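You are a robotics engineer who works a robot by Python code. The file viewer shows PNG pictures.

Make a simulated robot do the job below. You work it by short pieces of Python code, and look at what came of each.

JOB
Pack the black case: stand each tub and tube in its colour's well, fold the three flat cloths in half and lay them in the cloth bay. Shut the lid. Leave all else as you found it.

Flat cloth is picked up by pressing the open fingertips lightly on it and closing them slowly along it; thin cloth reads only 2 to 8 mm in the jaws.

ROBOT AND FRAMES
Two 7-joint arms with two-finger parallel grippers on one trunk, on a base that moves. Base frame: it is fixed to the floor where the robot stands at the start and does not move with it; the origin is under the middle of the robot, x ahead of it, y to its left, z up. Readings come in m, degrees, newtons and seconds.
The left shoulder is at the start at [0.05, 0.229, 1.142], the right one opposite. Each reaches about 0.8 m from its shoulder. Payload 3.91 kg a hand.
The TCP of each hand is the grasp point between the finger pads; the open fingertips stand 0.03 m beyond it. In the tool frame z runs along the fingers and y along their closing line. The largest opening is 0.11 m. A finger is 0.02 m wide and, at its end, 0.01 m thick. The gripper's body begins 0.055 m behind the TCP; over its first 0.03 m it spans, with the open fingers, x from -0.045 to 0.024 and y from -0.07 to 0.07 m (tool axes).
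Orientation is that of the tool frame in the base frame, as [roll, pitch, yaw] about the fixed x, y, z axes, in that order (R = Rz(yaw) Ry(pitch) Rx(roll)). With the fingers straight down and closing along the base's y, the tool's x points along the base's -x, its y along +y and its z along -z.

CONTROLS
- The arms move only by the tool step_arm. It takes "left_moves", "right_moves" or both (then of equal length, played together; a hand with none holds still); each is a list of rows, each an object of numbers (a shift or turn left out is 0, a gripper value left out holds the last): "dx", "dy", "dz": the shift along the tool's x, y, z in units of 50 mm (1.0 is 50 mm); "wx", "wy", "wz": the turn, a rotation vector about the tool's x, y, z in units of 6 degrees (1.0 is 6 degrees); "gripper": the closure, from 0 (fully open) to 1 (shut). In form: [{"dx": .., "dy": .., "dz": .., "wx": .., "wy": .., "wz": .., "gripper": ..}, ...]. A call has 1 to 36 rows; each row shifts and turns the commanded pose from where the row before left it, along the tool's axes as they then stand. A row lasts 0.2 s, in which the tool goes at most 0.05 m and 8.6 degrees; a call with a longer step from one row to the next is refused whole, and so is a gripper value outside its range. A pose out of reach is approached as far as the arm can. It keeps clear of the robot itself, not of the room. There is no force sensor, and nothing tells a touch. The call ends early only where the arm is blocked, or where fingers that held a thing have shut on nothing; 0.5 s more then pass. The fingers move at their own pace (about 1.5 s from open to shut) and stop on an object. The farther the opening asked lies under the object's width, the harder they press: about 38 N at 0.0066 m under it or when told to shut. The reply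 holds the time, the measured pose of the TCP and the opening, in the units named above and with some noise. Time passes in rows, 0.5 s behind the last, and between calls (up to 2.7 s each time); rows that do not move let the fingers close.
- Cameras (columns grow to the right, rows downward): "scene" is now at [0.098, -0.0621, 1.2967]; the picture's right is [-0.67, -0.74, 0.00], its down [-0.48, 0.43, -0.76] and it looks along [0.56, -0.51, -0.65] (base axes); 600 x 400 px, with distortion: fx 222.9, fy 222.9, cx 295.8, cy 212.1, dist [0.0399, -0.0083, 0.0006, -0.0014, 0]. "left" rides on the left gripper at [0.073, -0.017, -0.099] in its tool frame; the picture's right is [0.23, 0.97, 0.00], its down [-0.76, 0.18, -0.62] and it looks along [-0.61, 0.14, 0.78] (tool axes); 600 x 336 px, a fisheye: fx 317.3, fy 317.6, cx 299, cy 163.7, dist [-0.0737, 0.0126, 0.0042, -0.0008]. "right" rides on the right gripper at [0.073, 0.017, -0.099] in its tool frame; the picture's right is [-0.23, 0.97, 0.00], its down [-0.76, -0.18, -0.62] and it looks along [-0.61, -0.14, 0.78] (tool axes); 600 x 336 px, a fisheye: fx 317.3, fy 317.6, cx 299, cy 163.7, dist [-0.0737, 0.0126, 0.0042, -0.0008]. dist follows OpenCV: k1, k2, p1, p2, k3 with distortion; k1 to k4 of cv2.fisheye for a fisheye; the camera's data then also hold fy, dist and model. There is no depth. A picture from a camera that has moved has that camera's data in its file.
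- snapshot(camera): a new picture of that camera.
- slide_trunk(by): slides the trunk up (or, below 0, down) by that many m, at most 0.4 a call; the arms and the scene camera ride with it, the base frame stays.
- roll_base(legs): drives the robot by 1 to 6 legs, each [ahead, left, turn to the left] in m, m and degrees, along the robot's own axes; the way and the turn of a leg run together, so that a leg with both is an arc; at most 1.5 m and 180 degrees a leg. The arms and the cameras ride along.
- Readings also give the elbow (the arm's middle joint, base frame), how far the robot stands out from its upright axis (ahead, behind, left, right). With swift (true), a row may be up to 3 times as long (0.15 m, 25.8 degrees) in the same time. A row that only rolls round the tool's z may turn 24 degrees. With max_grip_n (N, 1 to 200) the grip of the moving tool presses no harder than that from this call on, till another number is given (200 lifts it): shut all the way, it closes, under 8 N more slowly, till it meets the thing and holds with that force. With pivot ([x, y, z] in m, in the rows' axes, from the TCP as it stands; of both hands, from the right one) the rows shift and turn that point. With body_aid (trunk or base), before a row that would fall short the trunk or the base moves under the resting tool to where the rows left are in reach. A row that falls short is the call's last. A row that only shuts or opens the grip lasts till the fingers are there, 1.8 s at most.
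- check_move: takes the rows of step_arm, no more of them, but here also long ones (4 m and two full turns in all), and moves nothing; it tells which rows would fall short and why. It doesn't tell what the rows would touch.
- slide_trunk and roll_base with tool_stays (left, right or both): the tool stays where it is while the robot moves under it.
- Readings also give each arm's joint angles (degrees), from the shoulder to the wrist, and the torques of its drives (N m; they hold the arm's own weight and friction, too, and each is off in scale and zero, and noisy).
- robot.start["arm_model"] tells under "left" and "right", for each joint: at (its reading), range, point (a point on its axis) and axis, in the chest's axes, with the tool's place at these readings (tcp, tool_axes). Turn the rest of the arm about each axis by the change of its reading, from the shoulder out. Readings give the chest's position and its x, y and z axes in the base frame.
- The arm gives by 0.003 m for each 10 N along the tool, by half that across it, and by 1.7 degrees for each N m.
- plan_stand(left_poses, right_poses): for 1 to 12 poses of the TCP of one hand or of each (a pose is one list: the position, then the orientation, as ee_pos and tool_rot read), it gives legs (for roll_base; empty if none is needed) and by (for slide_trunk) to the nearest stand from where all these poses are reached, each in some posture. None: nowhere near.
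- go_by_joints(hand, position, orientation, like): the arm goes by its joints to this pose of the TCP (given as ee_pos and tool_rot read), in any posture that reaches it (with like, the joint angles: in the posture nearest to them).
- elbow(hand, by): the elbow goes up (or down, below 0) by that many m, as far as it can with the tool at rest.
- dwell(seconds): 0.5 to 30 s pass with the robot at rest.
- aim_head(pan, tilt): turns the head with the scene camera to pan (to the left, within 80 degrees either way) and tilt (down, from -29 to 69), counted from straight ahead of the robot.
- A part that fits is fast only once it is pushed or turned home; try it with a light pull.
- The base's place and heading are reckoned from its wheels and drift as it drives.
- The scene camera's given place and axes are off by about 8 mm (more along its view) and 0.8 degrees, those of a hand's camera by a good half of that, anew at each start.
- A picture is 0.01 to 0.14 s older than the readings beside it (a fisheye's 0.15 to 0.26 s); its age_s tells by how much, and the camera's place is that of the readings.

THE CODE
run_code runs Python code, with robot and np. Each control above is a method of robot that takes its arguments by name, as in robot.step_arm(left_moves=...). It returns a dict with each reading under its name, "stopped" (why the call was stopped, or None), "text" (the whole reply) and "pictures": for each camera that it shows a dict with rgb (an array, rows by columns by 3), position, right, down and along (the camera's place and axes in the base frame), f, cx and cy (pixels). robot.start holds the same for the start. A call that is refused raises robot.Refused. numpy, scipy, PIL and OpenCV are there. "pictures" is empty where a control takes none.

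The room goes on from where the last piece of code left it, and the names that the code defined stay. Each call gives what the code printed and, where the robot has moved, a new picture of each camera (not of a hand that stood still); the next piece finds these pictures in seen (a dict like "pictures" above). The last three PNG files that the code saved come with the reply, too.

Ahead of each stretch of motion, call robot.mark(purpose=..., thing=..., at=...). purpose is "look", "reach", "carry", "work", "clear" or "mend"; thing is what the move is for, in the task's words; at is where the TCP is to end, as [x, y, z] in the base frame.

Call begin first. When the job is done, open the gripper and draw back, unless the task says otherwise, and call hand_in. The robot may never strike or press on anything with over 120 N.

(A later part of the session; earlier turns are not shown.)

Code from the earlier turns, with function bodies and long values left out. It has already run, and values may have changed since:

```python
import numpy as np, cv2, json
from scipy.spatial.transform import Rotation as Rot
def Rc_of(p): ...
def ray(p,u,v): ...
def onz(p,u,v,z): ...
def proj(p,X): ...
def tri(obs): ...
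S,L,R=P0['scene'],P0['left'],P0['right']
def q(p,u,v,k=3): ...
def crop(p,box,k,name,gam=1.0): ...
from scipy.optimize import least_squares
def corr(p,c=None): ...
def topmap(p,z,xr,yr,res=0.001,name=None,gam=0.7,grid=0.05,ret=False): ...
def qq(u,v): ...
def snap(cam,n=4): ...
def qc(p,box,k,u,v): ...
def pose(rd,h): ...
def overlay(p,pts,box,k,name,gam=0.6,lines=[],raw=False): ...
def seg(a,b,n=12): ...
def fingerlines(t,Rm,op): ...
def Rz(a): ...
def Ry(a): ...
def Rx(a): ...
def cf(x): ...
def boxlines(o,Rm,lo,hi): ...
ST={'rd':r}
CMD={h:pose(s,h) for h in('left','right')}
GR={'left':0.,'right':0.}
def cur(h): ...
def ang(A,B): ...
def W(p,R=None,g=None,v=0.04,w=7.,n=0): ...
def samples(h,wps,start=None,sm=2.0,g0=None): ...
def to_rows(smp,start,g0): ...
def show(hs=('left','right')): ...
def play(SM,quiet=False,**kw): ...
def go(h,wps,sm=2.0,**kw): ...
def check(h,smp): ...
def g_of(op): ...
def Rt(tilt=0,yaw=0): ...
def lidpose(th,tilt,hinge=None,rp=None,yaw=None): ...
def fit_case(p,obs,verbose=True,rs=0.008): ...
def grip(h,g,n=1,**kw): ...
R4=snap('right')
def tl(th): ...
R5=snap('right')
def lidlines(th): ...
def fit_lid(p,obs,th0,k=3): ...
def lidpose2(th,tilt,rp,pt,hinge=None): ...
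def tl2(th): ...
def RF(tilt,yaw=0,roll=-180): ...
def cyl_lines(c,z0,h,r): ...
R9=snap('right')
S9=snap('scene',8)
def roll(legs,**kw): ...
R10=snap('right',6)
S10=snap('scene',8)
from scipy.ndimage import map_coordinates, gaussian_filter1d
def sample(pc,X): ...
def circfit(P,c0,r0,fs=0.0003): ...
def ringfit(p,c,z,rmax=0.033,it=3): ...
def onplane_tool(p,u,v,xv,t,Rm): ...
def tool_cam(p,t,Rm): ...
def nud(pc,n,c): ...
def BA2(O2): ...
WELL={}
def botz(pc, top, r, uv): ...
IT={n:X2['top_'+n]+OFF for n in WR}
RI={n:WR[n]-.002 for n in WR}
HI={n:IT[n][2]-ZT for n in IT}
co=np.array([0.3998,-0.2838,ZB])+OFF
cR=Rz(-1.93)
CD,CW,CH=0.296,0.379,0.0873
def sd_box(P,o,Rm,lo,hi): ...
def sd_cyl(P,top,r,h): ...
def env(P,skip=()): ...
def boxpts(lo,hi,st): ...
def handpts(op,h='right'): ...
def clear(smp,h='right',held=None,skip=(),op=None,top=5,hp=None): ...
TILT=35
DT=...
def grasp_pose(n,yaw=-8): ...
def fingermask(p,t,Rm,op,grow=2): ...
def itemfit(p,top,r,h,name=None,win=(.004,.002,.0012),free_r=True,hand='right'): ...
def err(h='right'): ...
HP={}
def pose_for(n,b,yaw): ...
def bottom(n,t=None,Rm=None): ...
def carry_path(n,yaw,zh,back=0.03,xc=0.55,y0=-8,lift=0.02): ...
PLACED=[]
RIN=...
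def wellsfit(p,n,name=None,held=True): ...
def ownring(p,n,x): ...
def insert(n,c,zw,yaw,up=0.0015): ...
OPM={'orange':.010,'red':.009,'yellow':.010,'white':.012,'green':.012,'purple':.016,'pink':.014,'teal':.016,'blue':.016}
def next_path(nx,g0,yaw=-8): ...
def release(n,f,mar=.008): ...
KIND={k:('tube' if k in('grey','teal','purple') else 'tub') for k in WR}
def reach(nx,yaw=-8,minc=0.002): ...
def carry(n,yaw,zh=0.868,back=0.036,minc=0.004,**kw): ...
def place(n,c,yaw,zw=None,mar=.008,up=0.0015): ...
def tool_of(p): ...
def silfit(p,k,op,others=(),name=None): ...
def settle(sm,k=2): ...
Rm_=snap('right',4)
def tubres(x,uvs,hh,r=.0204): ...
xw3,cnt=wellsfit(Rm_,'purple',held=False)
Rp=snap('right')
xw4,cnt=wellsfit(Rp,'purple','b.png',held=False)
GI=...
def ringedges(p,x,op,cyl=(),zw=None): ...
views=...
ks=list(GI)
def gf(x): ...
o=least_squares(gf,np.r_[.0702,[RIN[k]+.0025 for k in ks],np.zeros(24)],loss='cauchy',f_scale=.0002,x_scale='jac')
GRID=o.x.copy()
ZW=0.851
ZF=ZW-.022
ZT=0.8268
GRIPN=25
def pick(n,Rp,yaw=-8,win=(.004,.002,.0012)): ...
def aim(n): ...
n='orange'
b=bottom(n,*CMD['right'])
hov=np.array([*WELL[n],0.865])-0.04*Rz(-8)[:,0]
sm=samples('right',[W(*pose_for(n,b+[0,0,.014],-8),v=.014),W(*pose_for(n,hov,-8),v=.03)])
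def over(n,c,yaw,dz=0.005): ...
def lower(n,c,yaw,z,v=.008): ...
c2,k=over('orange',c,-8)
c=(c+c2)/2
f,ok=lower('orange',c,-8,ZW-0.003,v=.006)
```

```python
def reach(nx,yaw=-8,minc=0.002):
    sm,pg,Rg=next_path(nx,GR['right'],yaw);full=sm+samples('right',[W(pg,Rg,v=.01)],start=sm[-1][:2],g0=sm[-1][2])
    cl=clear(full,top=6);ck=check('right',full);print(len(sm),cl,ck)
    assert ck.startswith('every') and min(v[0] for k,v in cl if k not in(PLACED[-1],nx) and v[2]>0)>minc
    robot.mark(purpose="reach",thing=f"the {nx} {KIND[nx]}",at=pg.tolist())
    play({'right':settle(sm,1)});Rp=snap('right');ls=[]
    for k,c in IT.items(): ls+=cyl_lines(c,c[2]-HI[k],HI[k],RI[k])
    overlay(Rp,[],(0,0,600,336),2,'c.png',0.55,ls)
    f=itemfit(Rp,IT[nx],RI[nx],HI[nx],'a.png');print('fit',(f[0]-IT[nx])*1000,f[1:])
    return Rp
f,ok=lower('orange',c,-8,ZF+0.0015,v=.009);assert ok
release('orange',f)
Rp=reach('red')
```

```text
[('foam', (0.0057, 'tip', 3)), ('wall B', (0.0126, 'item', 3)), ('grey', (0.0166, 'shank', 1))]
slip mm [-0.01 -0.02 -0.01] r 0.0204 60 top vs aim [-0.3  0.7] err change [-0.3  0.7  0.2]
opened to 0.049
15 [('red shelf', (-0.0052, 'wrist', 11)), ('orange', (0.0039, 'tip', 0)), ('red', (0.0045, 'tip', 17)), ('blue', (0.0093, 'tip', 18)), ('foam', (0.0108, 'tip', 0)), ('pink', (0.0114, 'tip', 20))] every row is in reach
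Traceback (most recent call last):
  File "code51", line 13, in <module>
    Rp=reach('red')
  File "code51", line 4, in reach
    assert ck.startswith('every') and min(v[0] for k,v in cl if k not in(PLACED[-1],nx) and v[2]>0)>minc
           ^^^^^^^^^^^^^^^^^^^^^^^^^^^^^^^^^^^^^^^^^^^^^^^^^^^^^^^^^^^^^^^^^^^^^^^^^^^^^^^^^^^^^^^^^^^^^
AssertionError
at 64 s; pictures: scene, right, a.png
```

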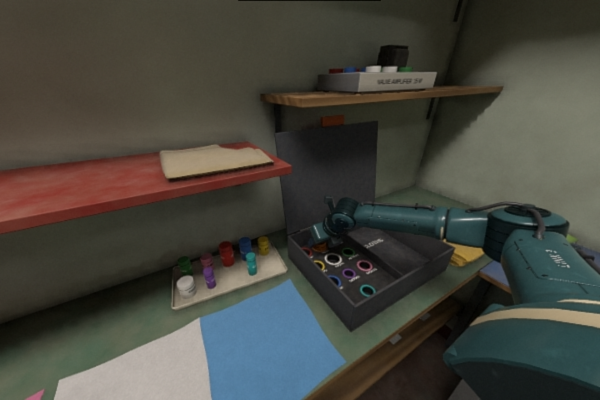

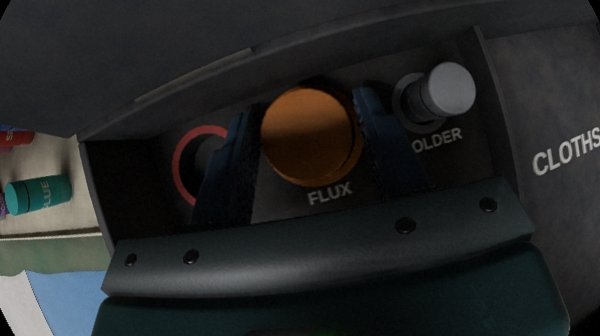

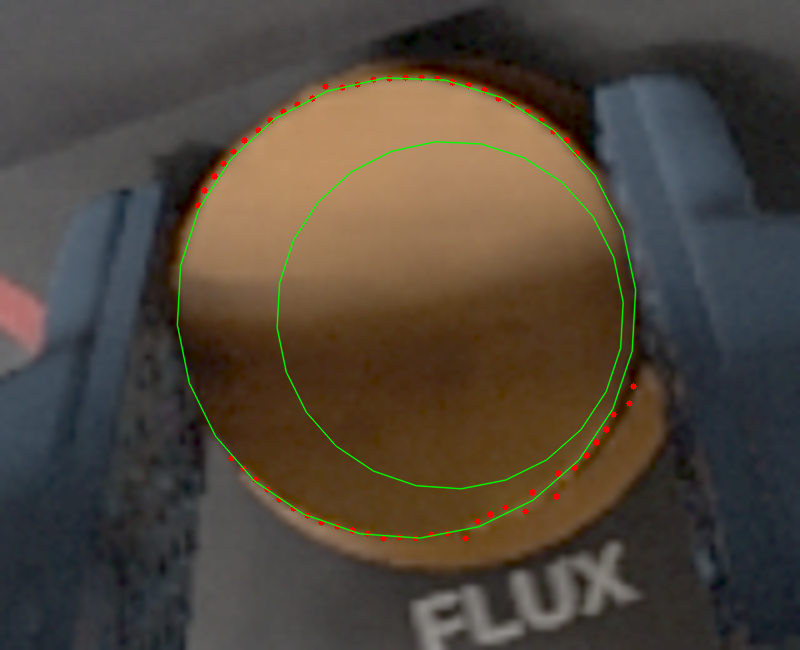

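```python
t,Rm=tool_of(R10);wc=t-0.19*Rm[:,2];pc=corr(S10);d=wc-pc['position'];d/=np.linalg.norm(d);u=np.cross(d,[0,0,1]);u/=np.linalg.norm(u);v=np.cross(d,u);a=np.linspace(0,2*np.pi,40)
ls=[wc+r_*(np.outer(np.cos(a),u)+np.outer(np.sin(a),v)) for r_ in(.04,.05,.06)]
for cc,r_ in(([.082,.019,-.111],.03),([.08,.019,-.14],.018)): ls.append(t+Rm@cc+r_*(np.outer(np.cos(a),u)+np.outer(np.sin(a),v)))
overlay(S10,[],(340,110,540,240),7,'a.png',0.6,ls)
R4['cam']='right'
print('bracket',tri([(corr(S9),*qq(650,540)),(corr(S),*qq(490,408)),(corr(R4),*qc(R4,(150,40),5,1517,292)[1:])]))
print('shelf underside corner',tri([(corr(R4),*qc(R4,(150,40),5,1478,430)[1:]),(corr(R5),*qq(1765,100))]) if False else '')
crop(R4,(420,70,600,220),8,'b.png',0.45)
```

```text
bracket (array([ 0.8139, -0.2131,  1.0619]), [0.0123, 0.0132, 0.0255])
shelf underside corner
at 64 s; pictures: a.png, b.png
```

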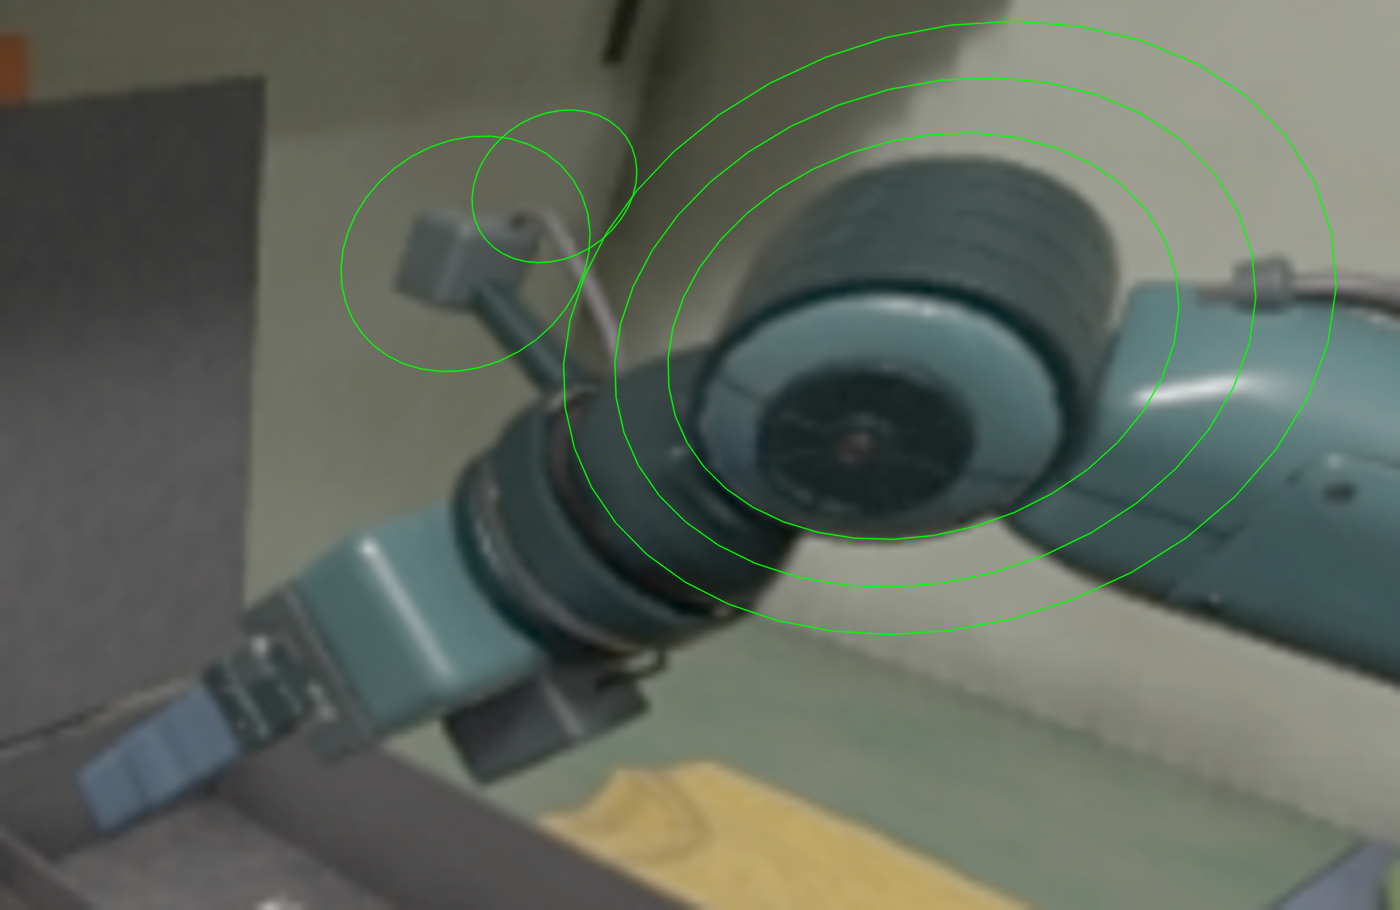

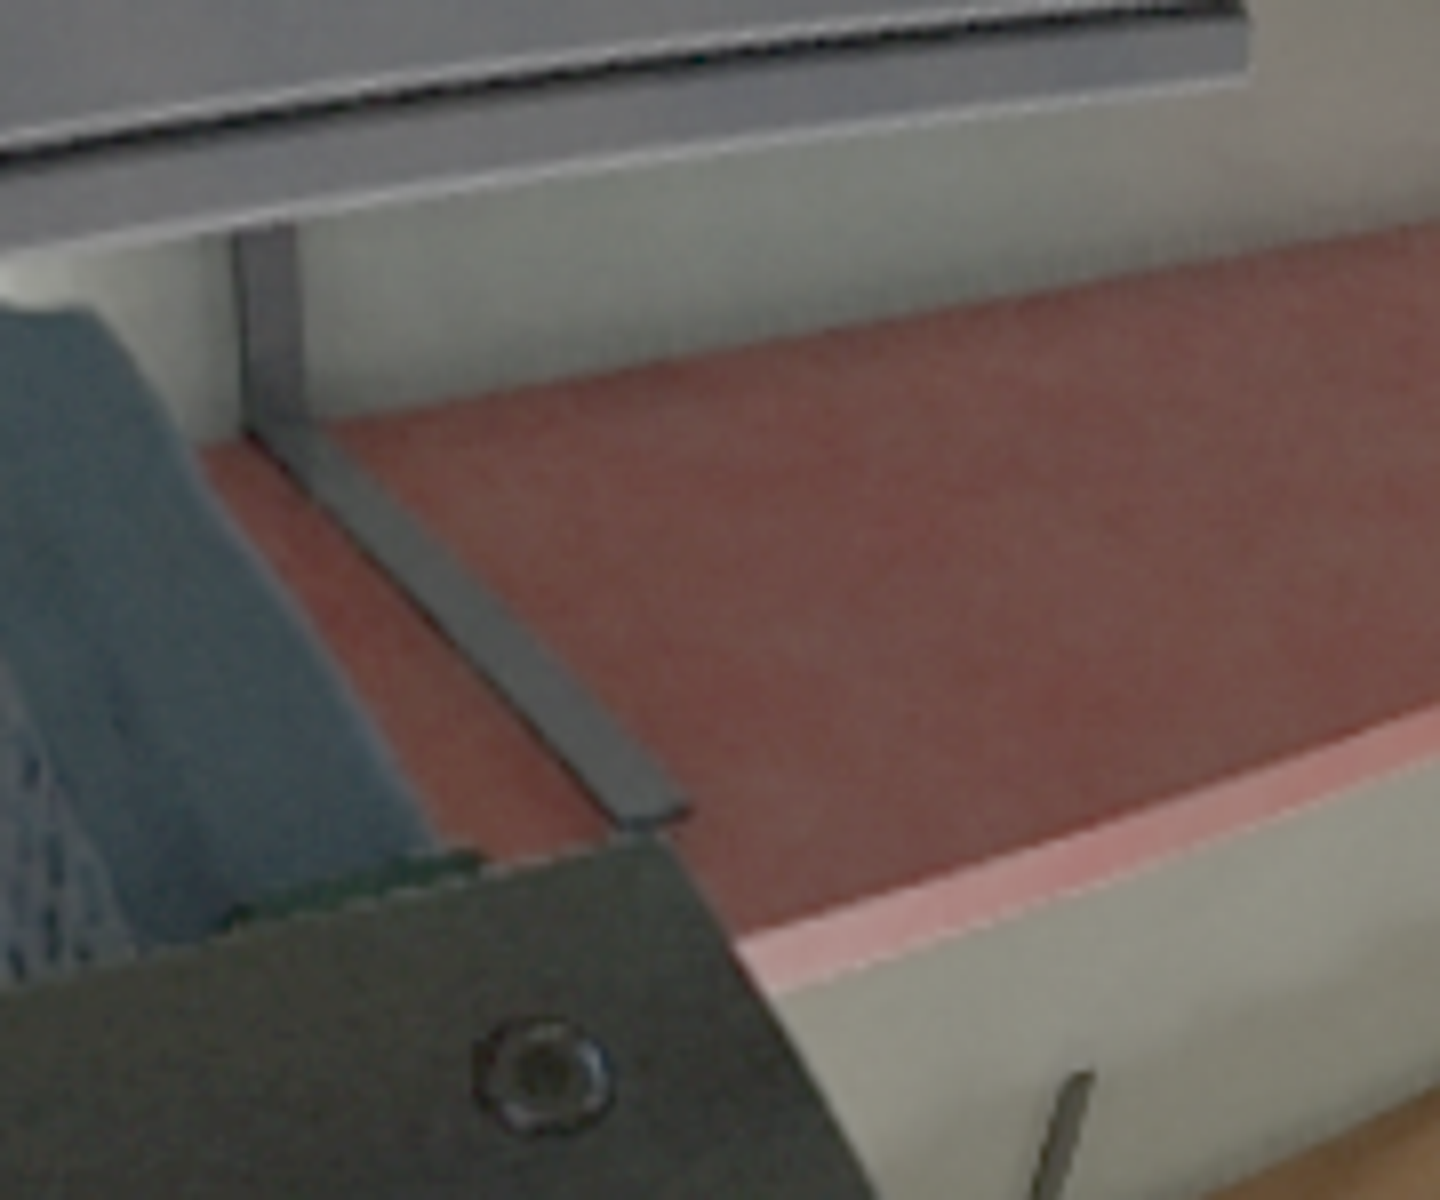

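```python
def handpts(op,h='right'):
    sg=1 if h=='right' else -1;ps=[];rs=[];nm=[]
    def ad(p,r,n): p=np.atleast_2d(p);ps.append(p);rs.append(np.full(len(p),r));nm.extend([n]*len(p))
    for sy in(1,-1):
        ad(boxpts((-.01,op/2,.003),(.01,op/2+.01,.03),.005)*[1,sy,1],0,'tip');ad(boxpts((-.01,op/2,-.055),(.01,op/2+.0145,.003),.006)*[1,sy,1],0,'shank')
    ad(boxpts((-.024,-.07,-.115),(.024,.07,-.055),.012),0,'body');ad(boxpts((-.045,-.03,-.11),(0,.03,-.055),.012),0,'motor')
    ad([0,0,-.135],.045,'flange');ad([0,0,-.19],.05,'wrist');ad([.082,sg*.019,-.111],.026,'camera')
    return np.concatenate(ps),np.concatenate(rs),np.array(nm)
def next_path(nx,g0,yaw=-8):
    p,Rm=CMD['right'];pg,Rg=grasp_pose(nx,yaw);g=g_of(2*RI[nx]+OPM[nx]);fw=Rz(-8)[:,0];backrow=pg[0]>.72
    pre=pg-0.033*fw+[0,0,.012] if backrow else pg-0.036*Rg[:,2]
    up=p+[0,0,.012]-0.03*Rm[:,2];xm=min(up[0]-.012,.6)
    wps=[W(up,Rm,v=.022),W([xm,max(up[1]+.03,min(up[1]+.1,-.33)) if up[1]<-.36 else up[1]+.005,max(.96,up[2]+.003)],Rg,v=.04),W([(xm+.6)/2,-.245,.958],Rg,g=g)]
    if backrow:
        e=pre-(pre[0]-.645)*fw;wps+=[W([e[0],e[1],max(.933,pre[2]+.012)],Rg),W(pre-.028*fw+[0,0,.004],Rg,v=.035)]
    else: wps+=[W(pre+[-.028,-.012,.026 if pre[2]<.92 else .012],Rg)]
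    wps+=[W(pre,Rg,v=.02)]
    return samples('right',wps,g0=g0),pg,Rg
Rp=reach('red')
```

```text
15 [('orange', (0.0039, 'tip', 0)), ('red', (0.0045, 'tip', 17)), ('blue', (0.0093, 'tip', 17)), ('foam', (0.0108, 'tip', 0)), ('pink', (0.0114, 'tip', 20)), ('grey', (0.0135, 'shank', 0))] every row is in reach
right [ 0.7294 -0.1147  0.9222] [-179.7, -35.0, -8.3] op 0.0459 q [78.5, 28.0, -83.6, 78.3, 49.1, -71.2, -116.4] elb [0.413, -0.316, 1.087] | err mm [0.4 0.1 0.1] 0.28
t 67.1 chest [0.0851, 0.0404, 1.1413] stopped None
fit [-0.8422 -0.6426  0.    ] (np.float64(0.018153139636079847), 58, 9.653398004684163e-05)
at 67 s; pictures: scene, right, c.png, a.png
```

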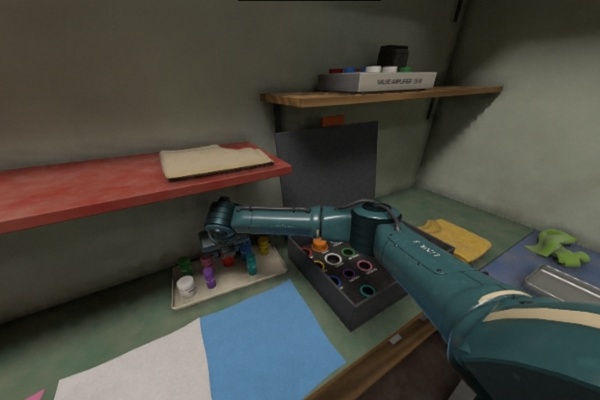

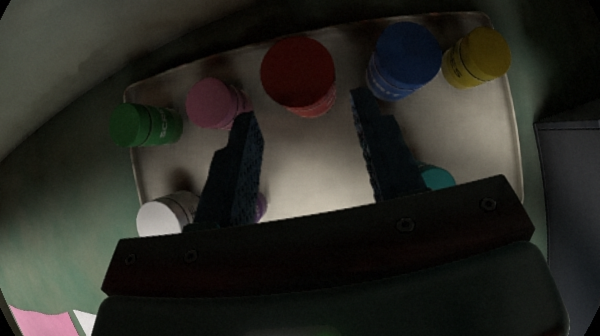

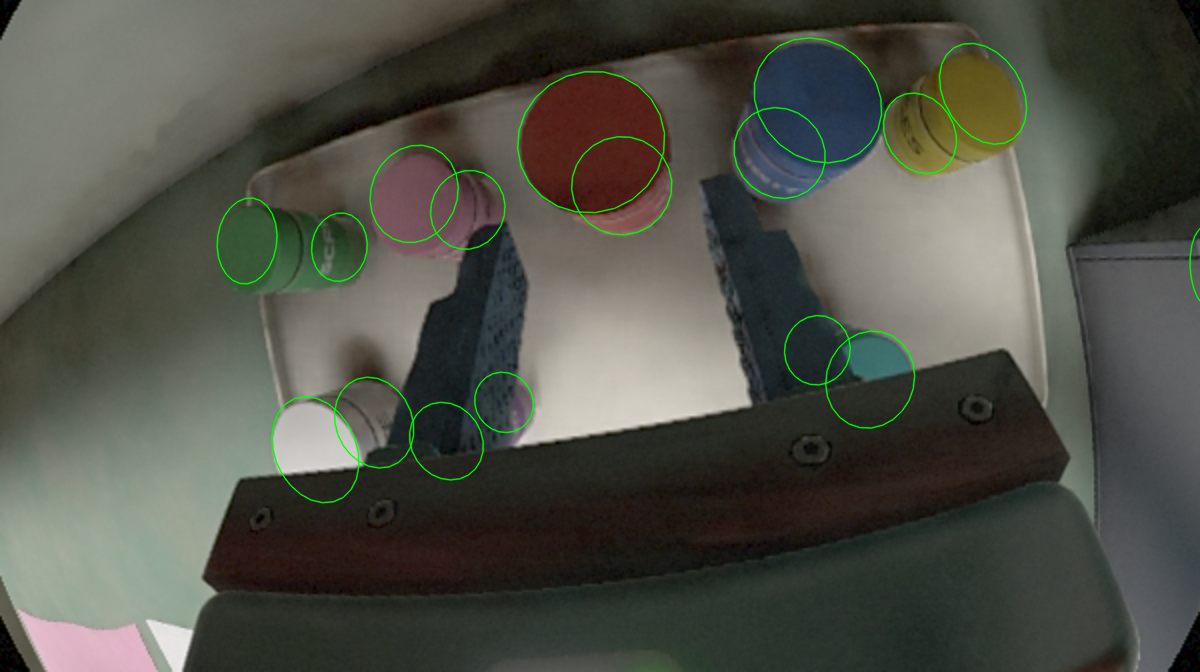

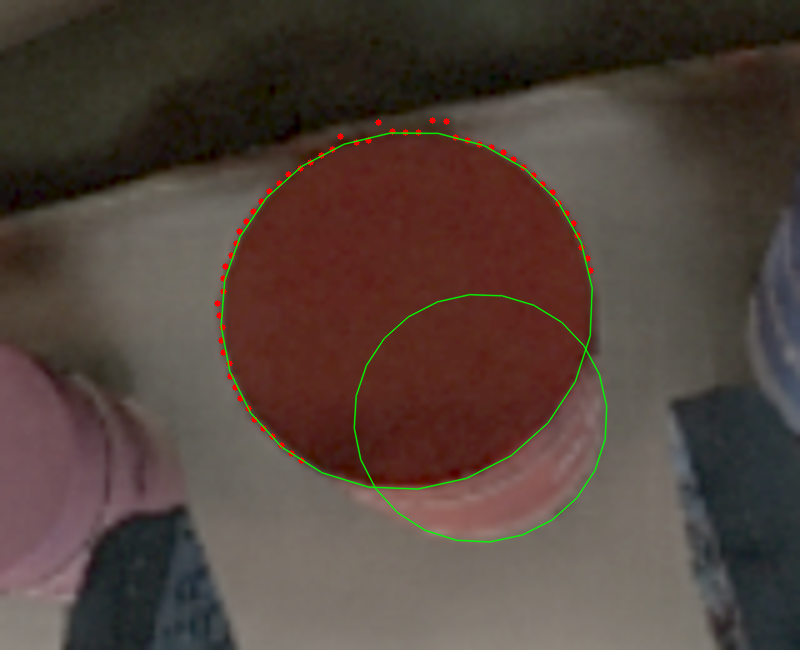

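```python
for k in('pink','green','blue','yellow'):
    f=itemfit(Rp,IT[k],RI[k],HI[k]);print(k,np.round((f[0]-IT[k])*1000,1),f[1:])
    if f[2]>25 and abs(f[1]-RI[k])<.001: IT[k]=f[0]
def carry_path(n,yaw,zh,back=0.03,xc=0.555,y0=-8,lift=0.016):
    b=bottom(n,*CMD['right']);w=WELL[n];d=Rz(yaw)@[1,0,0];fw=Rz(-8)[:,0]
    hov=np.array([w[0],w[1],zh])-back*d;zc=0.927
    xc=min(xc,max(hov[0]+.035,.53))
    pts=[(b+[0,0,lift],y0,.014)]
    if b[0]>.735: pts+=[(b-.06*fw+[0,0,lift+.002],y0,.03)]
    pts+=[(b-(b[0]-.635)*fw+[0,0,lift+.016],y0,.035)]
    pts+=[([xc+.015,min(b[1]-.03,max(-.225,(b[1]-.25)/2))if b[1]>-.2 else -.222,0.90 if b[1]>-.2 else .905],y0,.04),([xc,-.25,zc],y0,.04),([xc+(hov[0]-xc)*.25,min(-.325,hov[1]+.02) if hov[1]<-.34 else hov[1],zc],(y0+yaw)/2,.04),(hov,yaw,.03)]
    return samples('right',[W(*pose_for(n,p,y),v=v) for p,y,v in pts])
def carry(n,yaw,zh=0.865,back=0.036,minc=0.004,**kw):
    sm=carry_path(n,yaw,zh,back,**kw)
    cl=clear(sm,held=n,skip=(n,),op=2*RI[n],hp=HP[n],top=6);print(len(sm),cl)
    pf,Rf=pose_for(n,[*WELL[n],ZF+.001],yaw)
    ck=check('right',sm+samples('right',[W(pf,Rf)],start=sm[-1][:2]));print(ck)
    assert cl[0][1][0]>minc and ck.startswith('every')
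    robot.mark(purpose="carry",thing=f"the {n} {KIND[n]}",at=pf.tolist())
    play({'right':settle(sm)});return aim(n)
def yawscan(n,ys=(-20,-15,-10,-5,0,5,10,15),mar=.005):
    for y in ys: print(y,clear([(*pose_for(n,[*WELL[n],ZF+.0015],y),0)],skip=(n,),op=2*RI[n]+mar,top=3))
Rq=pick('red',Rp);yawscan('red')
```

```text
pink [-3.7  0.5  0. ] (np.float64(0.015329117541564586), 50, 0.00019371114705265223)
green [-2.8  0.5  0. ] (np.float64(0.013922348177809477), 45, 0.00022240165804460112)
blue [-0.4  3.6  0. ] (np.float64(0.020098526601002125), 48, 0.0005032912375642073)
yellow [-2.3  3.5  0. ] (np.float64(0.0158720462595944), 50, 0.00011147381660482972)
fit [-0.8422 -0.6426  0.    ] (np.float64(0.018153139636079847), 58, 9.653398004684163e-05)
[('red', (0.0042, 'tip', 1)), ('blue', (0.0085, 'tip', 3)), ('pink', (0.0119, 'tip', 3)), ('red shelf', (0.0259, 'wrist', 0))]
right [ 0.7605 -0.1204  0.9105] [180.0, -34.8, -8.1] op 0.0361 q [78.1, 23.8, -83.3, 67.2, 50.3, -66.9, -122.1] elb [0.421, -0.295, 1.083] | err mm [ 0.  -0.3  0.4] 0.22
t 69.1 chest [0.0851, 0.0404, 1.1413] stopped None
in hand [0.0022 0.     0.0123] (np.float64(0.0180969996574144), 57, 8.529596216233677e-05) shift [ 0.3629 -0.535   0.    ]
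-20 [('wall L', (-0.0022, 'shank', 0)), ('wall B', (0.0068, 'tip', 0)), ('orange', (0.0158, 'tip', 0))]
-15 [('wall L', (-0.0018, 'shank', 0)), ('wall B', (0.0089, 'tip', 0)), ('orange', (0.0147, 'tip', 0))]
-10 [('wall L', (-0.001, 'shank', 0)), ('wall B', (0.0113, 'tip', 0)), ('orange', (0.014, 'tip', 0))]
-5 [('wall L', (-0.0001, 'shank', 0)), ('orange', (0.0137, 'tip', 0)), ('wall B', (0.0138, 'tip', 0))]
0 [('wall L', (0.0012, 'shank', 0)), ('orange', (0.0137, 'tip', 0)), ('wall B', (0.0144, 'tip', 0))]
5 [('wall L', (0.0021, 'shank', 0)), ('wall B', (0.0118, 'tip', 0)), ('orange', (0.0141, 'tip', 0))]
10 [('wall L', (0.0025, 'tip', 0)), ('wall B', (0.0095, 'tip', 0)), ('orange', (0.0149, 'tip', 0))]
15 [('wall L', (0.0017, 'tip', 0)), ('wall B', (0.0072, 'tip', 0)), ('orange', (0.016, 'tip', 0))]
at 69 s; pictures: scene, right, a.png
```

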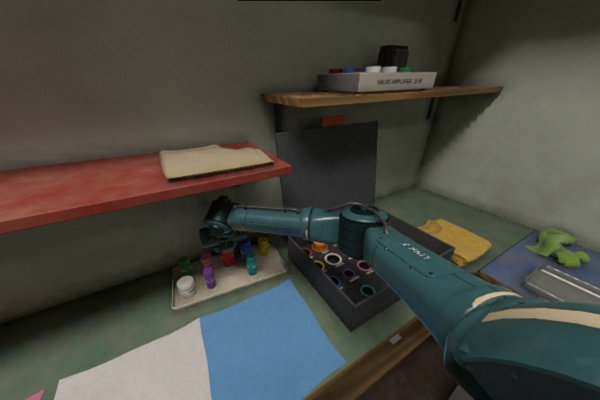

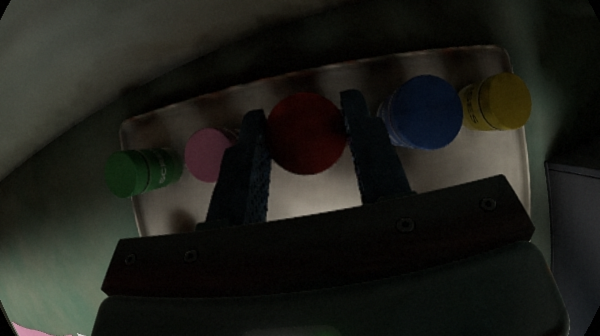

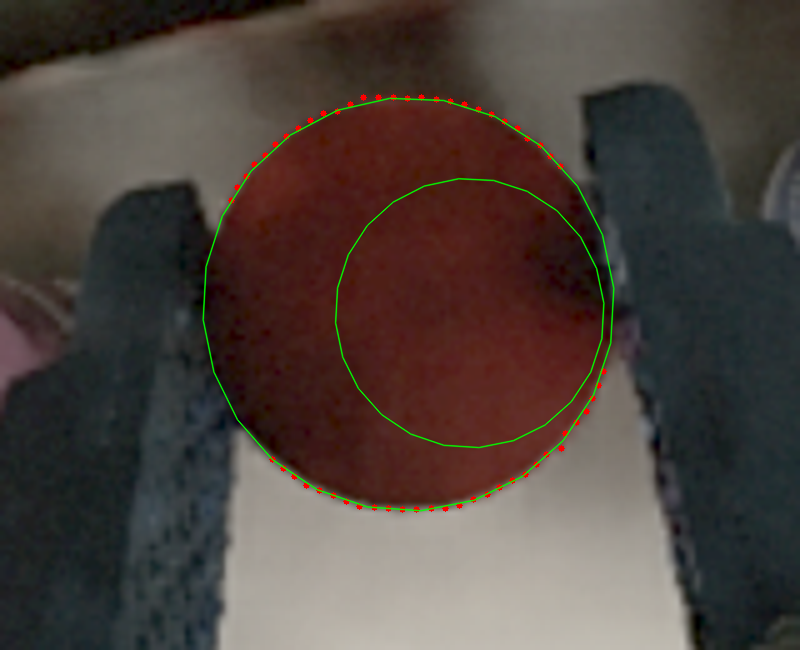

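```python
co=co+[0,-0.001,0]
Rh,xw,c=carry('red',8,back=0.038)
ls=boxlines(co,cR,(0,-.006,0),(CD,0,CH))+boxlines(co,cR,(CD-.006,-CW,0),(CD,0,CH))
overlay(Rh,[],(100,0,500,240),4,'c.png',0.5,ls);
```

```text
17 [('blue', (0.013, 'tip', 1)), ('red shelf', (0.0133, 'camera', 9)), ('wall L', (0.0151, 'item', 12)), ('pink', (0.0174, 'tip', 0)), ('teal', (0.0208, 'tip', 3)), ('purple', (0.0258, 'tip', 3))]
every row is in reach
right [ 0.6122 -0.3375  0.9489] [179.8, -35.2, 8.0] op 0.0361 q [77.8, 74.9, -82.5, 104.6, 70.5, -54.5, -152.9] elb [0.2341, -0.4831, 1.1229] | err mm [0.3 0.2 0.2] 0.28
t 73.2 chest [0.0852, 0.0404, 1.1415] stopped None
slip [-0.01  0.02 -0.  ] (np.float64(0.018055341158640565), 57, 9.686625539111898e-05)
wells offset mm [ 0.01 -0.26 -0.09] {'red': 40, 'orange': 11, 'grey': 36, 'yellow': 33, 'white': 18} med res 0.2
own ring [ 0.2  -0.04] 68
aim vs model mm [-0.49 -0.76]
at 73 s; pictures: scene, right, b.png, c.png
```

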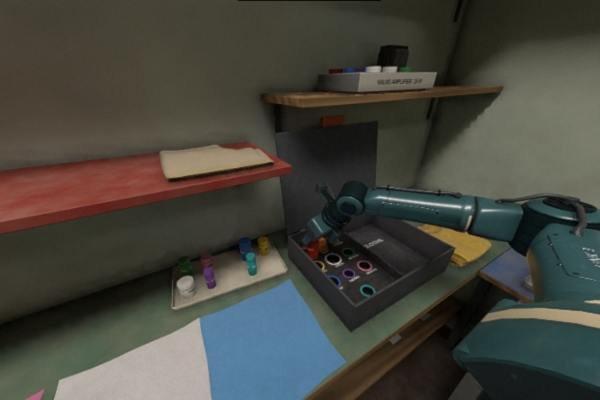

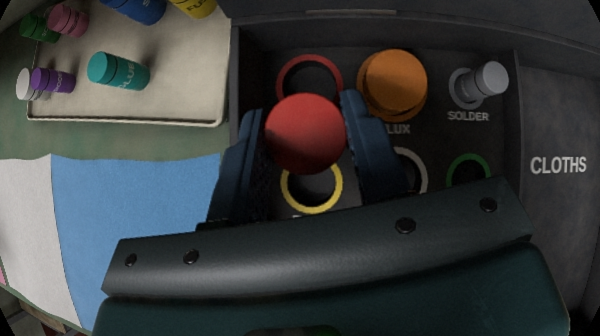

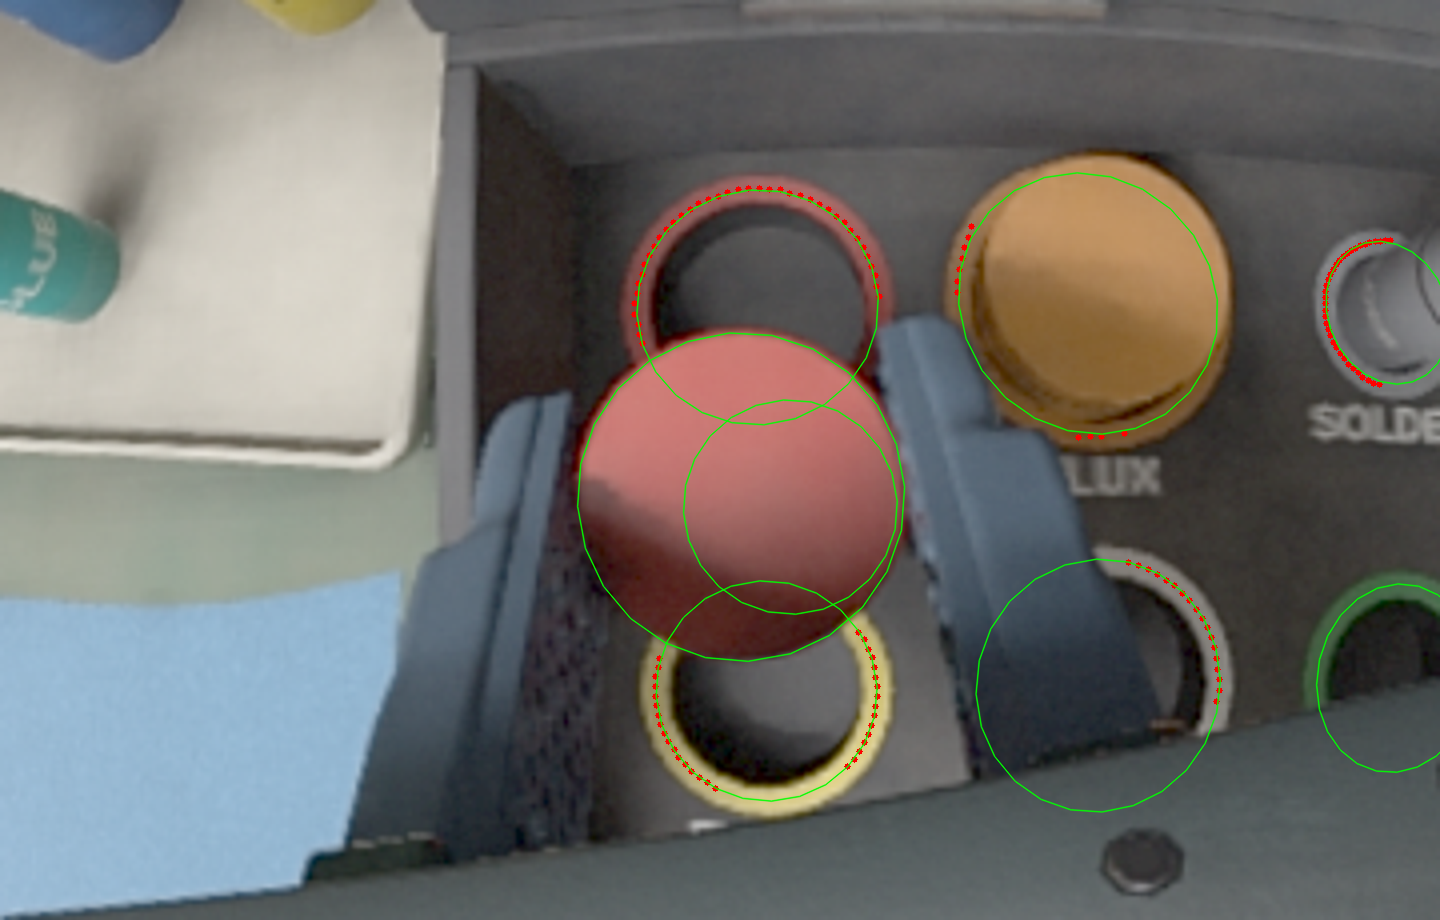

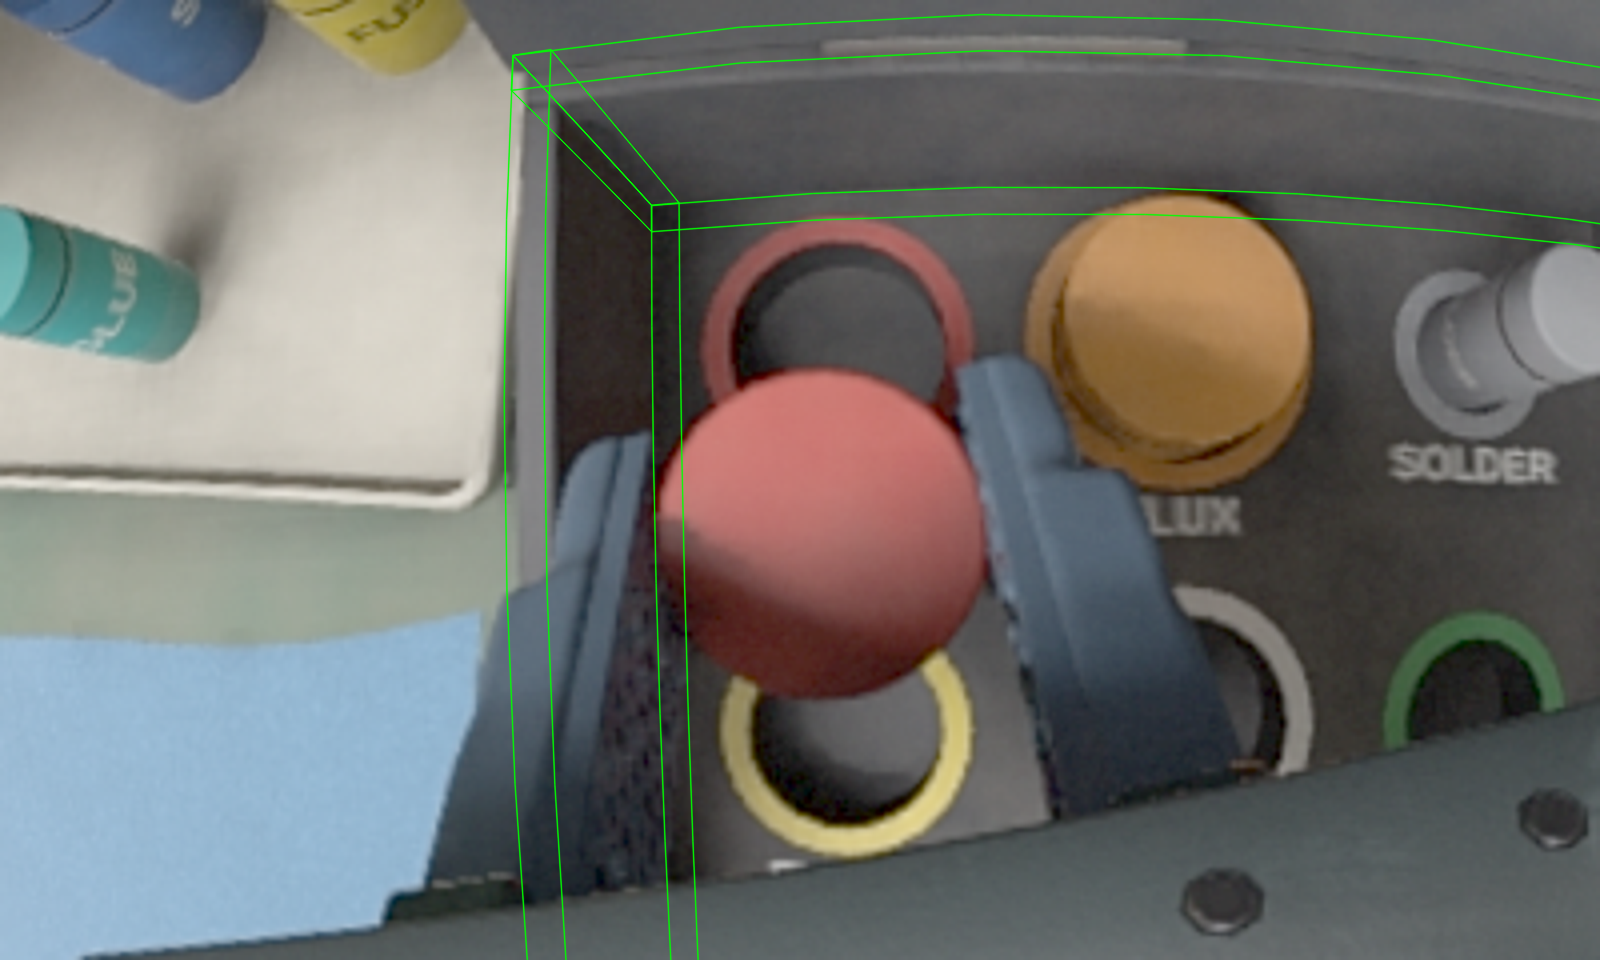

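```python
co=co+[0,-0.001,0];CD=0.2935
def put(n,c,yaw,mar=.008,up=.0015,probe=True):
    c2,k=over(n,c,yaw)
    if k>=20:
        assert np.linalg.norm(c2-c)<0.0013;c=c+(c2-c)*0.35
    if probe:
        f,ok=lower(n,c,yaw,ZW-0.003,v=.007);assert ok,'look first'
    f,ok=lower(n,c,yaw,ZF+up,v=.009);assert ok,'look first'
    release(n,f,mar)
put('red',c,8,mar=.0045,up=.0025)
crop(snap('right'),(150,40,450,230),4,'c.png',0.45)
```

```text
[('wall L', (0.0066, 'tip', 3)), ('wall B', (0.0123, 'item', 3)), ('lid', (0.013, 'tip', 3)), ('orange', (0.0219, 'item', 2))]
right [ 0.6496 -0.3338  0.9392] [-180.0, -35.0, 7.9] op 0.0361 q [77.3, 68.1, -82.1, 95.7, 71.1, -53.9, -155.5] elb [0.2671, -0.4691, 1.115] | err mm [ 0.9 -0.4 -0.2] 0.1
t 74.4 chest [0.0852, 0.0403, 1.1415] stopped None
wells offset mm [0.6  1.77 3.09] {'grey': 31} med res 0.08
bottom-aim mm [ 0.56 -0.61] second aim - first [0.46 2.11]
Traceback (most recent call last):
  File "code56", line 10, in <module>
    put('red',c,8,mar=.0045,up=.0025)
    ~~~^^^^^^^^^^^^^^^^^^^^^^^^^^^^^^
  File "code56", line 5, in put
    assert np.linalg.norm(c2-c)<0.0013;c=c+(c2-c)*0.35
           ^^^^^^^^^^^^^^^^^^^^^^^^^^^
AssertionError
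at 74 s; pictures: scene, right, b.png
```

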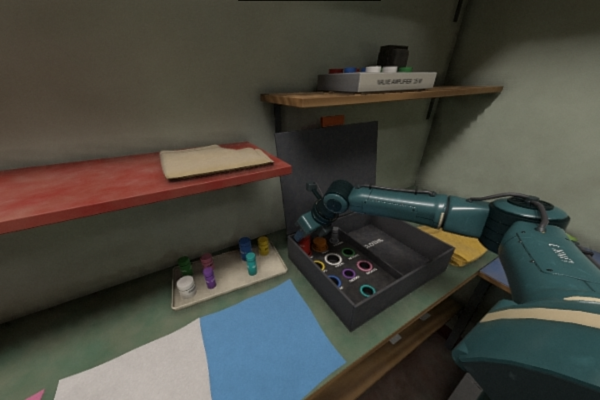

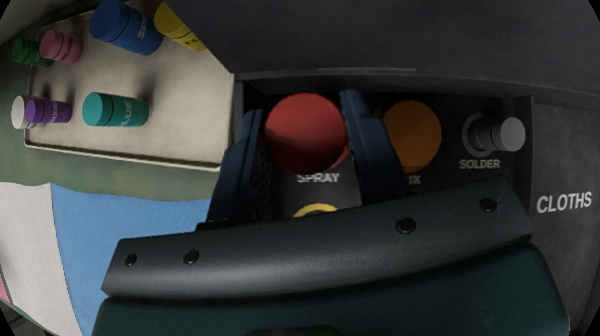

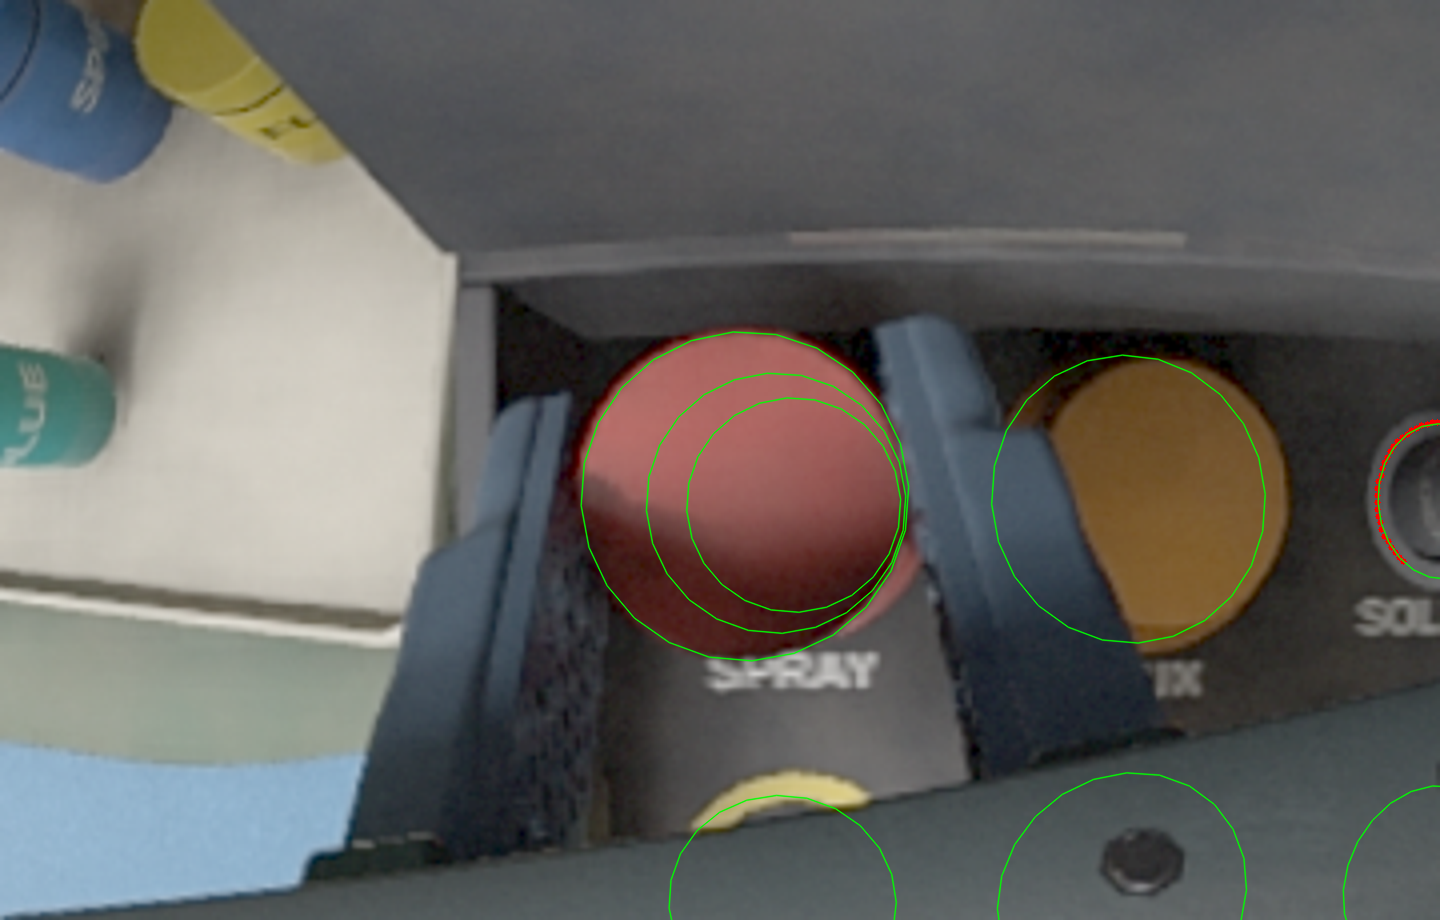

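```python
f,ok=lower('red',c,8,ZW-0.003,v=.007);assert ok,'look first'
f,ok=lower('red',c,8,ZF+.0025,v=.009);assert ok,'look first'
release('red',f,.0045)
crop(snap('right'),(150,40,450,230),4,'b.png',0.45)
Rp=reach('yellow')
```

```text
[('wall L', (0.0044, 'tip', 2)), ('wall B', (0.01, 'tip', 2)), ('lid', (0.0126, 'tip', 1))]
slip mm [-0.17  0.   -0.12] r 0.018 57 top vs aim [-0.1  0.4] err change [0.1 0.5 0.3]
[('wall L', (0.0038, 'tip', 0)), ('wall B', (0.0097, 'tip', 0)), ('lid', (0.0132, 'tip', 0))]
slip mm [-0.31 -0.12 -0.22] r 0.018 57 top vs aim [-0.1  0. ] err change [ 0.3  0.  -0.3]
opened to 0.0409
13 [('lid', (-0.001, 'body', 17)), ('red', (0.0022, 'tip', 0)), ('wall L', (0.0024, 'tip', 0)), ('blue', (0.0026, 'shank', 18)), ('yellow', (0.005, 'tip', 15)), ('teal', (0.0098, 'shank', 10))] every row is in reach
Traceback (most recent call last):
  File "code57", line 5, in <module>
    Rp=reach('yellow')
  File "code51", line 4, in reach
    assert ck.startswith('every') and min(v[0] for k,v in cl if k not in(PLACED[-1],nx) and v[2]>0)>minc
           ^^^^^^^^^^^^^^^^^^^^^^^^^^^^^^^^^^^^^^^^^^^^^^^^^^^^^^^^^^^^^^^^^^^^^^^^^^^^^^^^^^^^^^^^^^^^^
AssertionError
at 77 s; pictures: scene, right, a.png, b.png
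```

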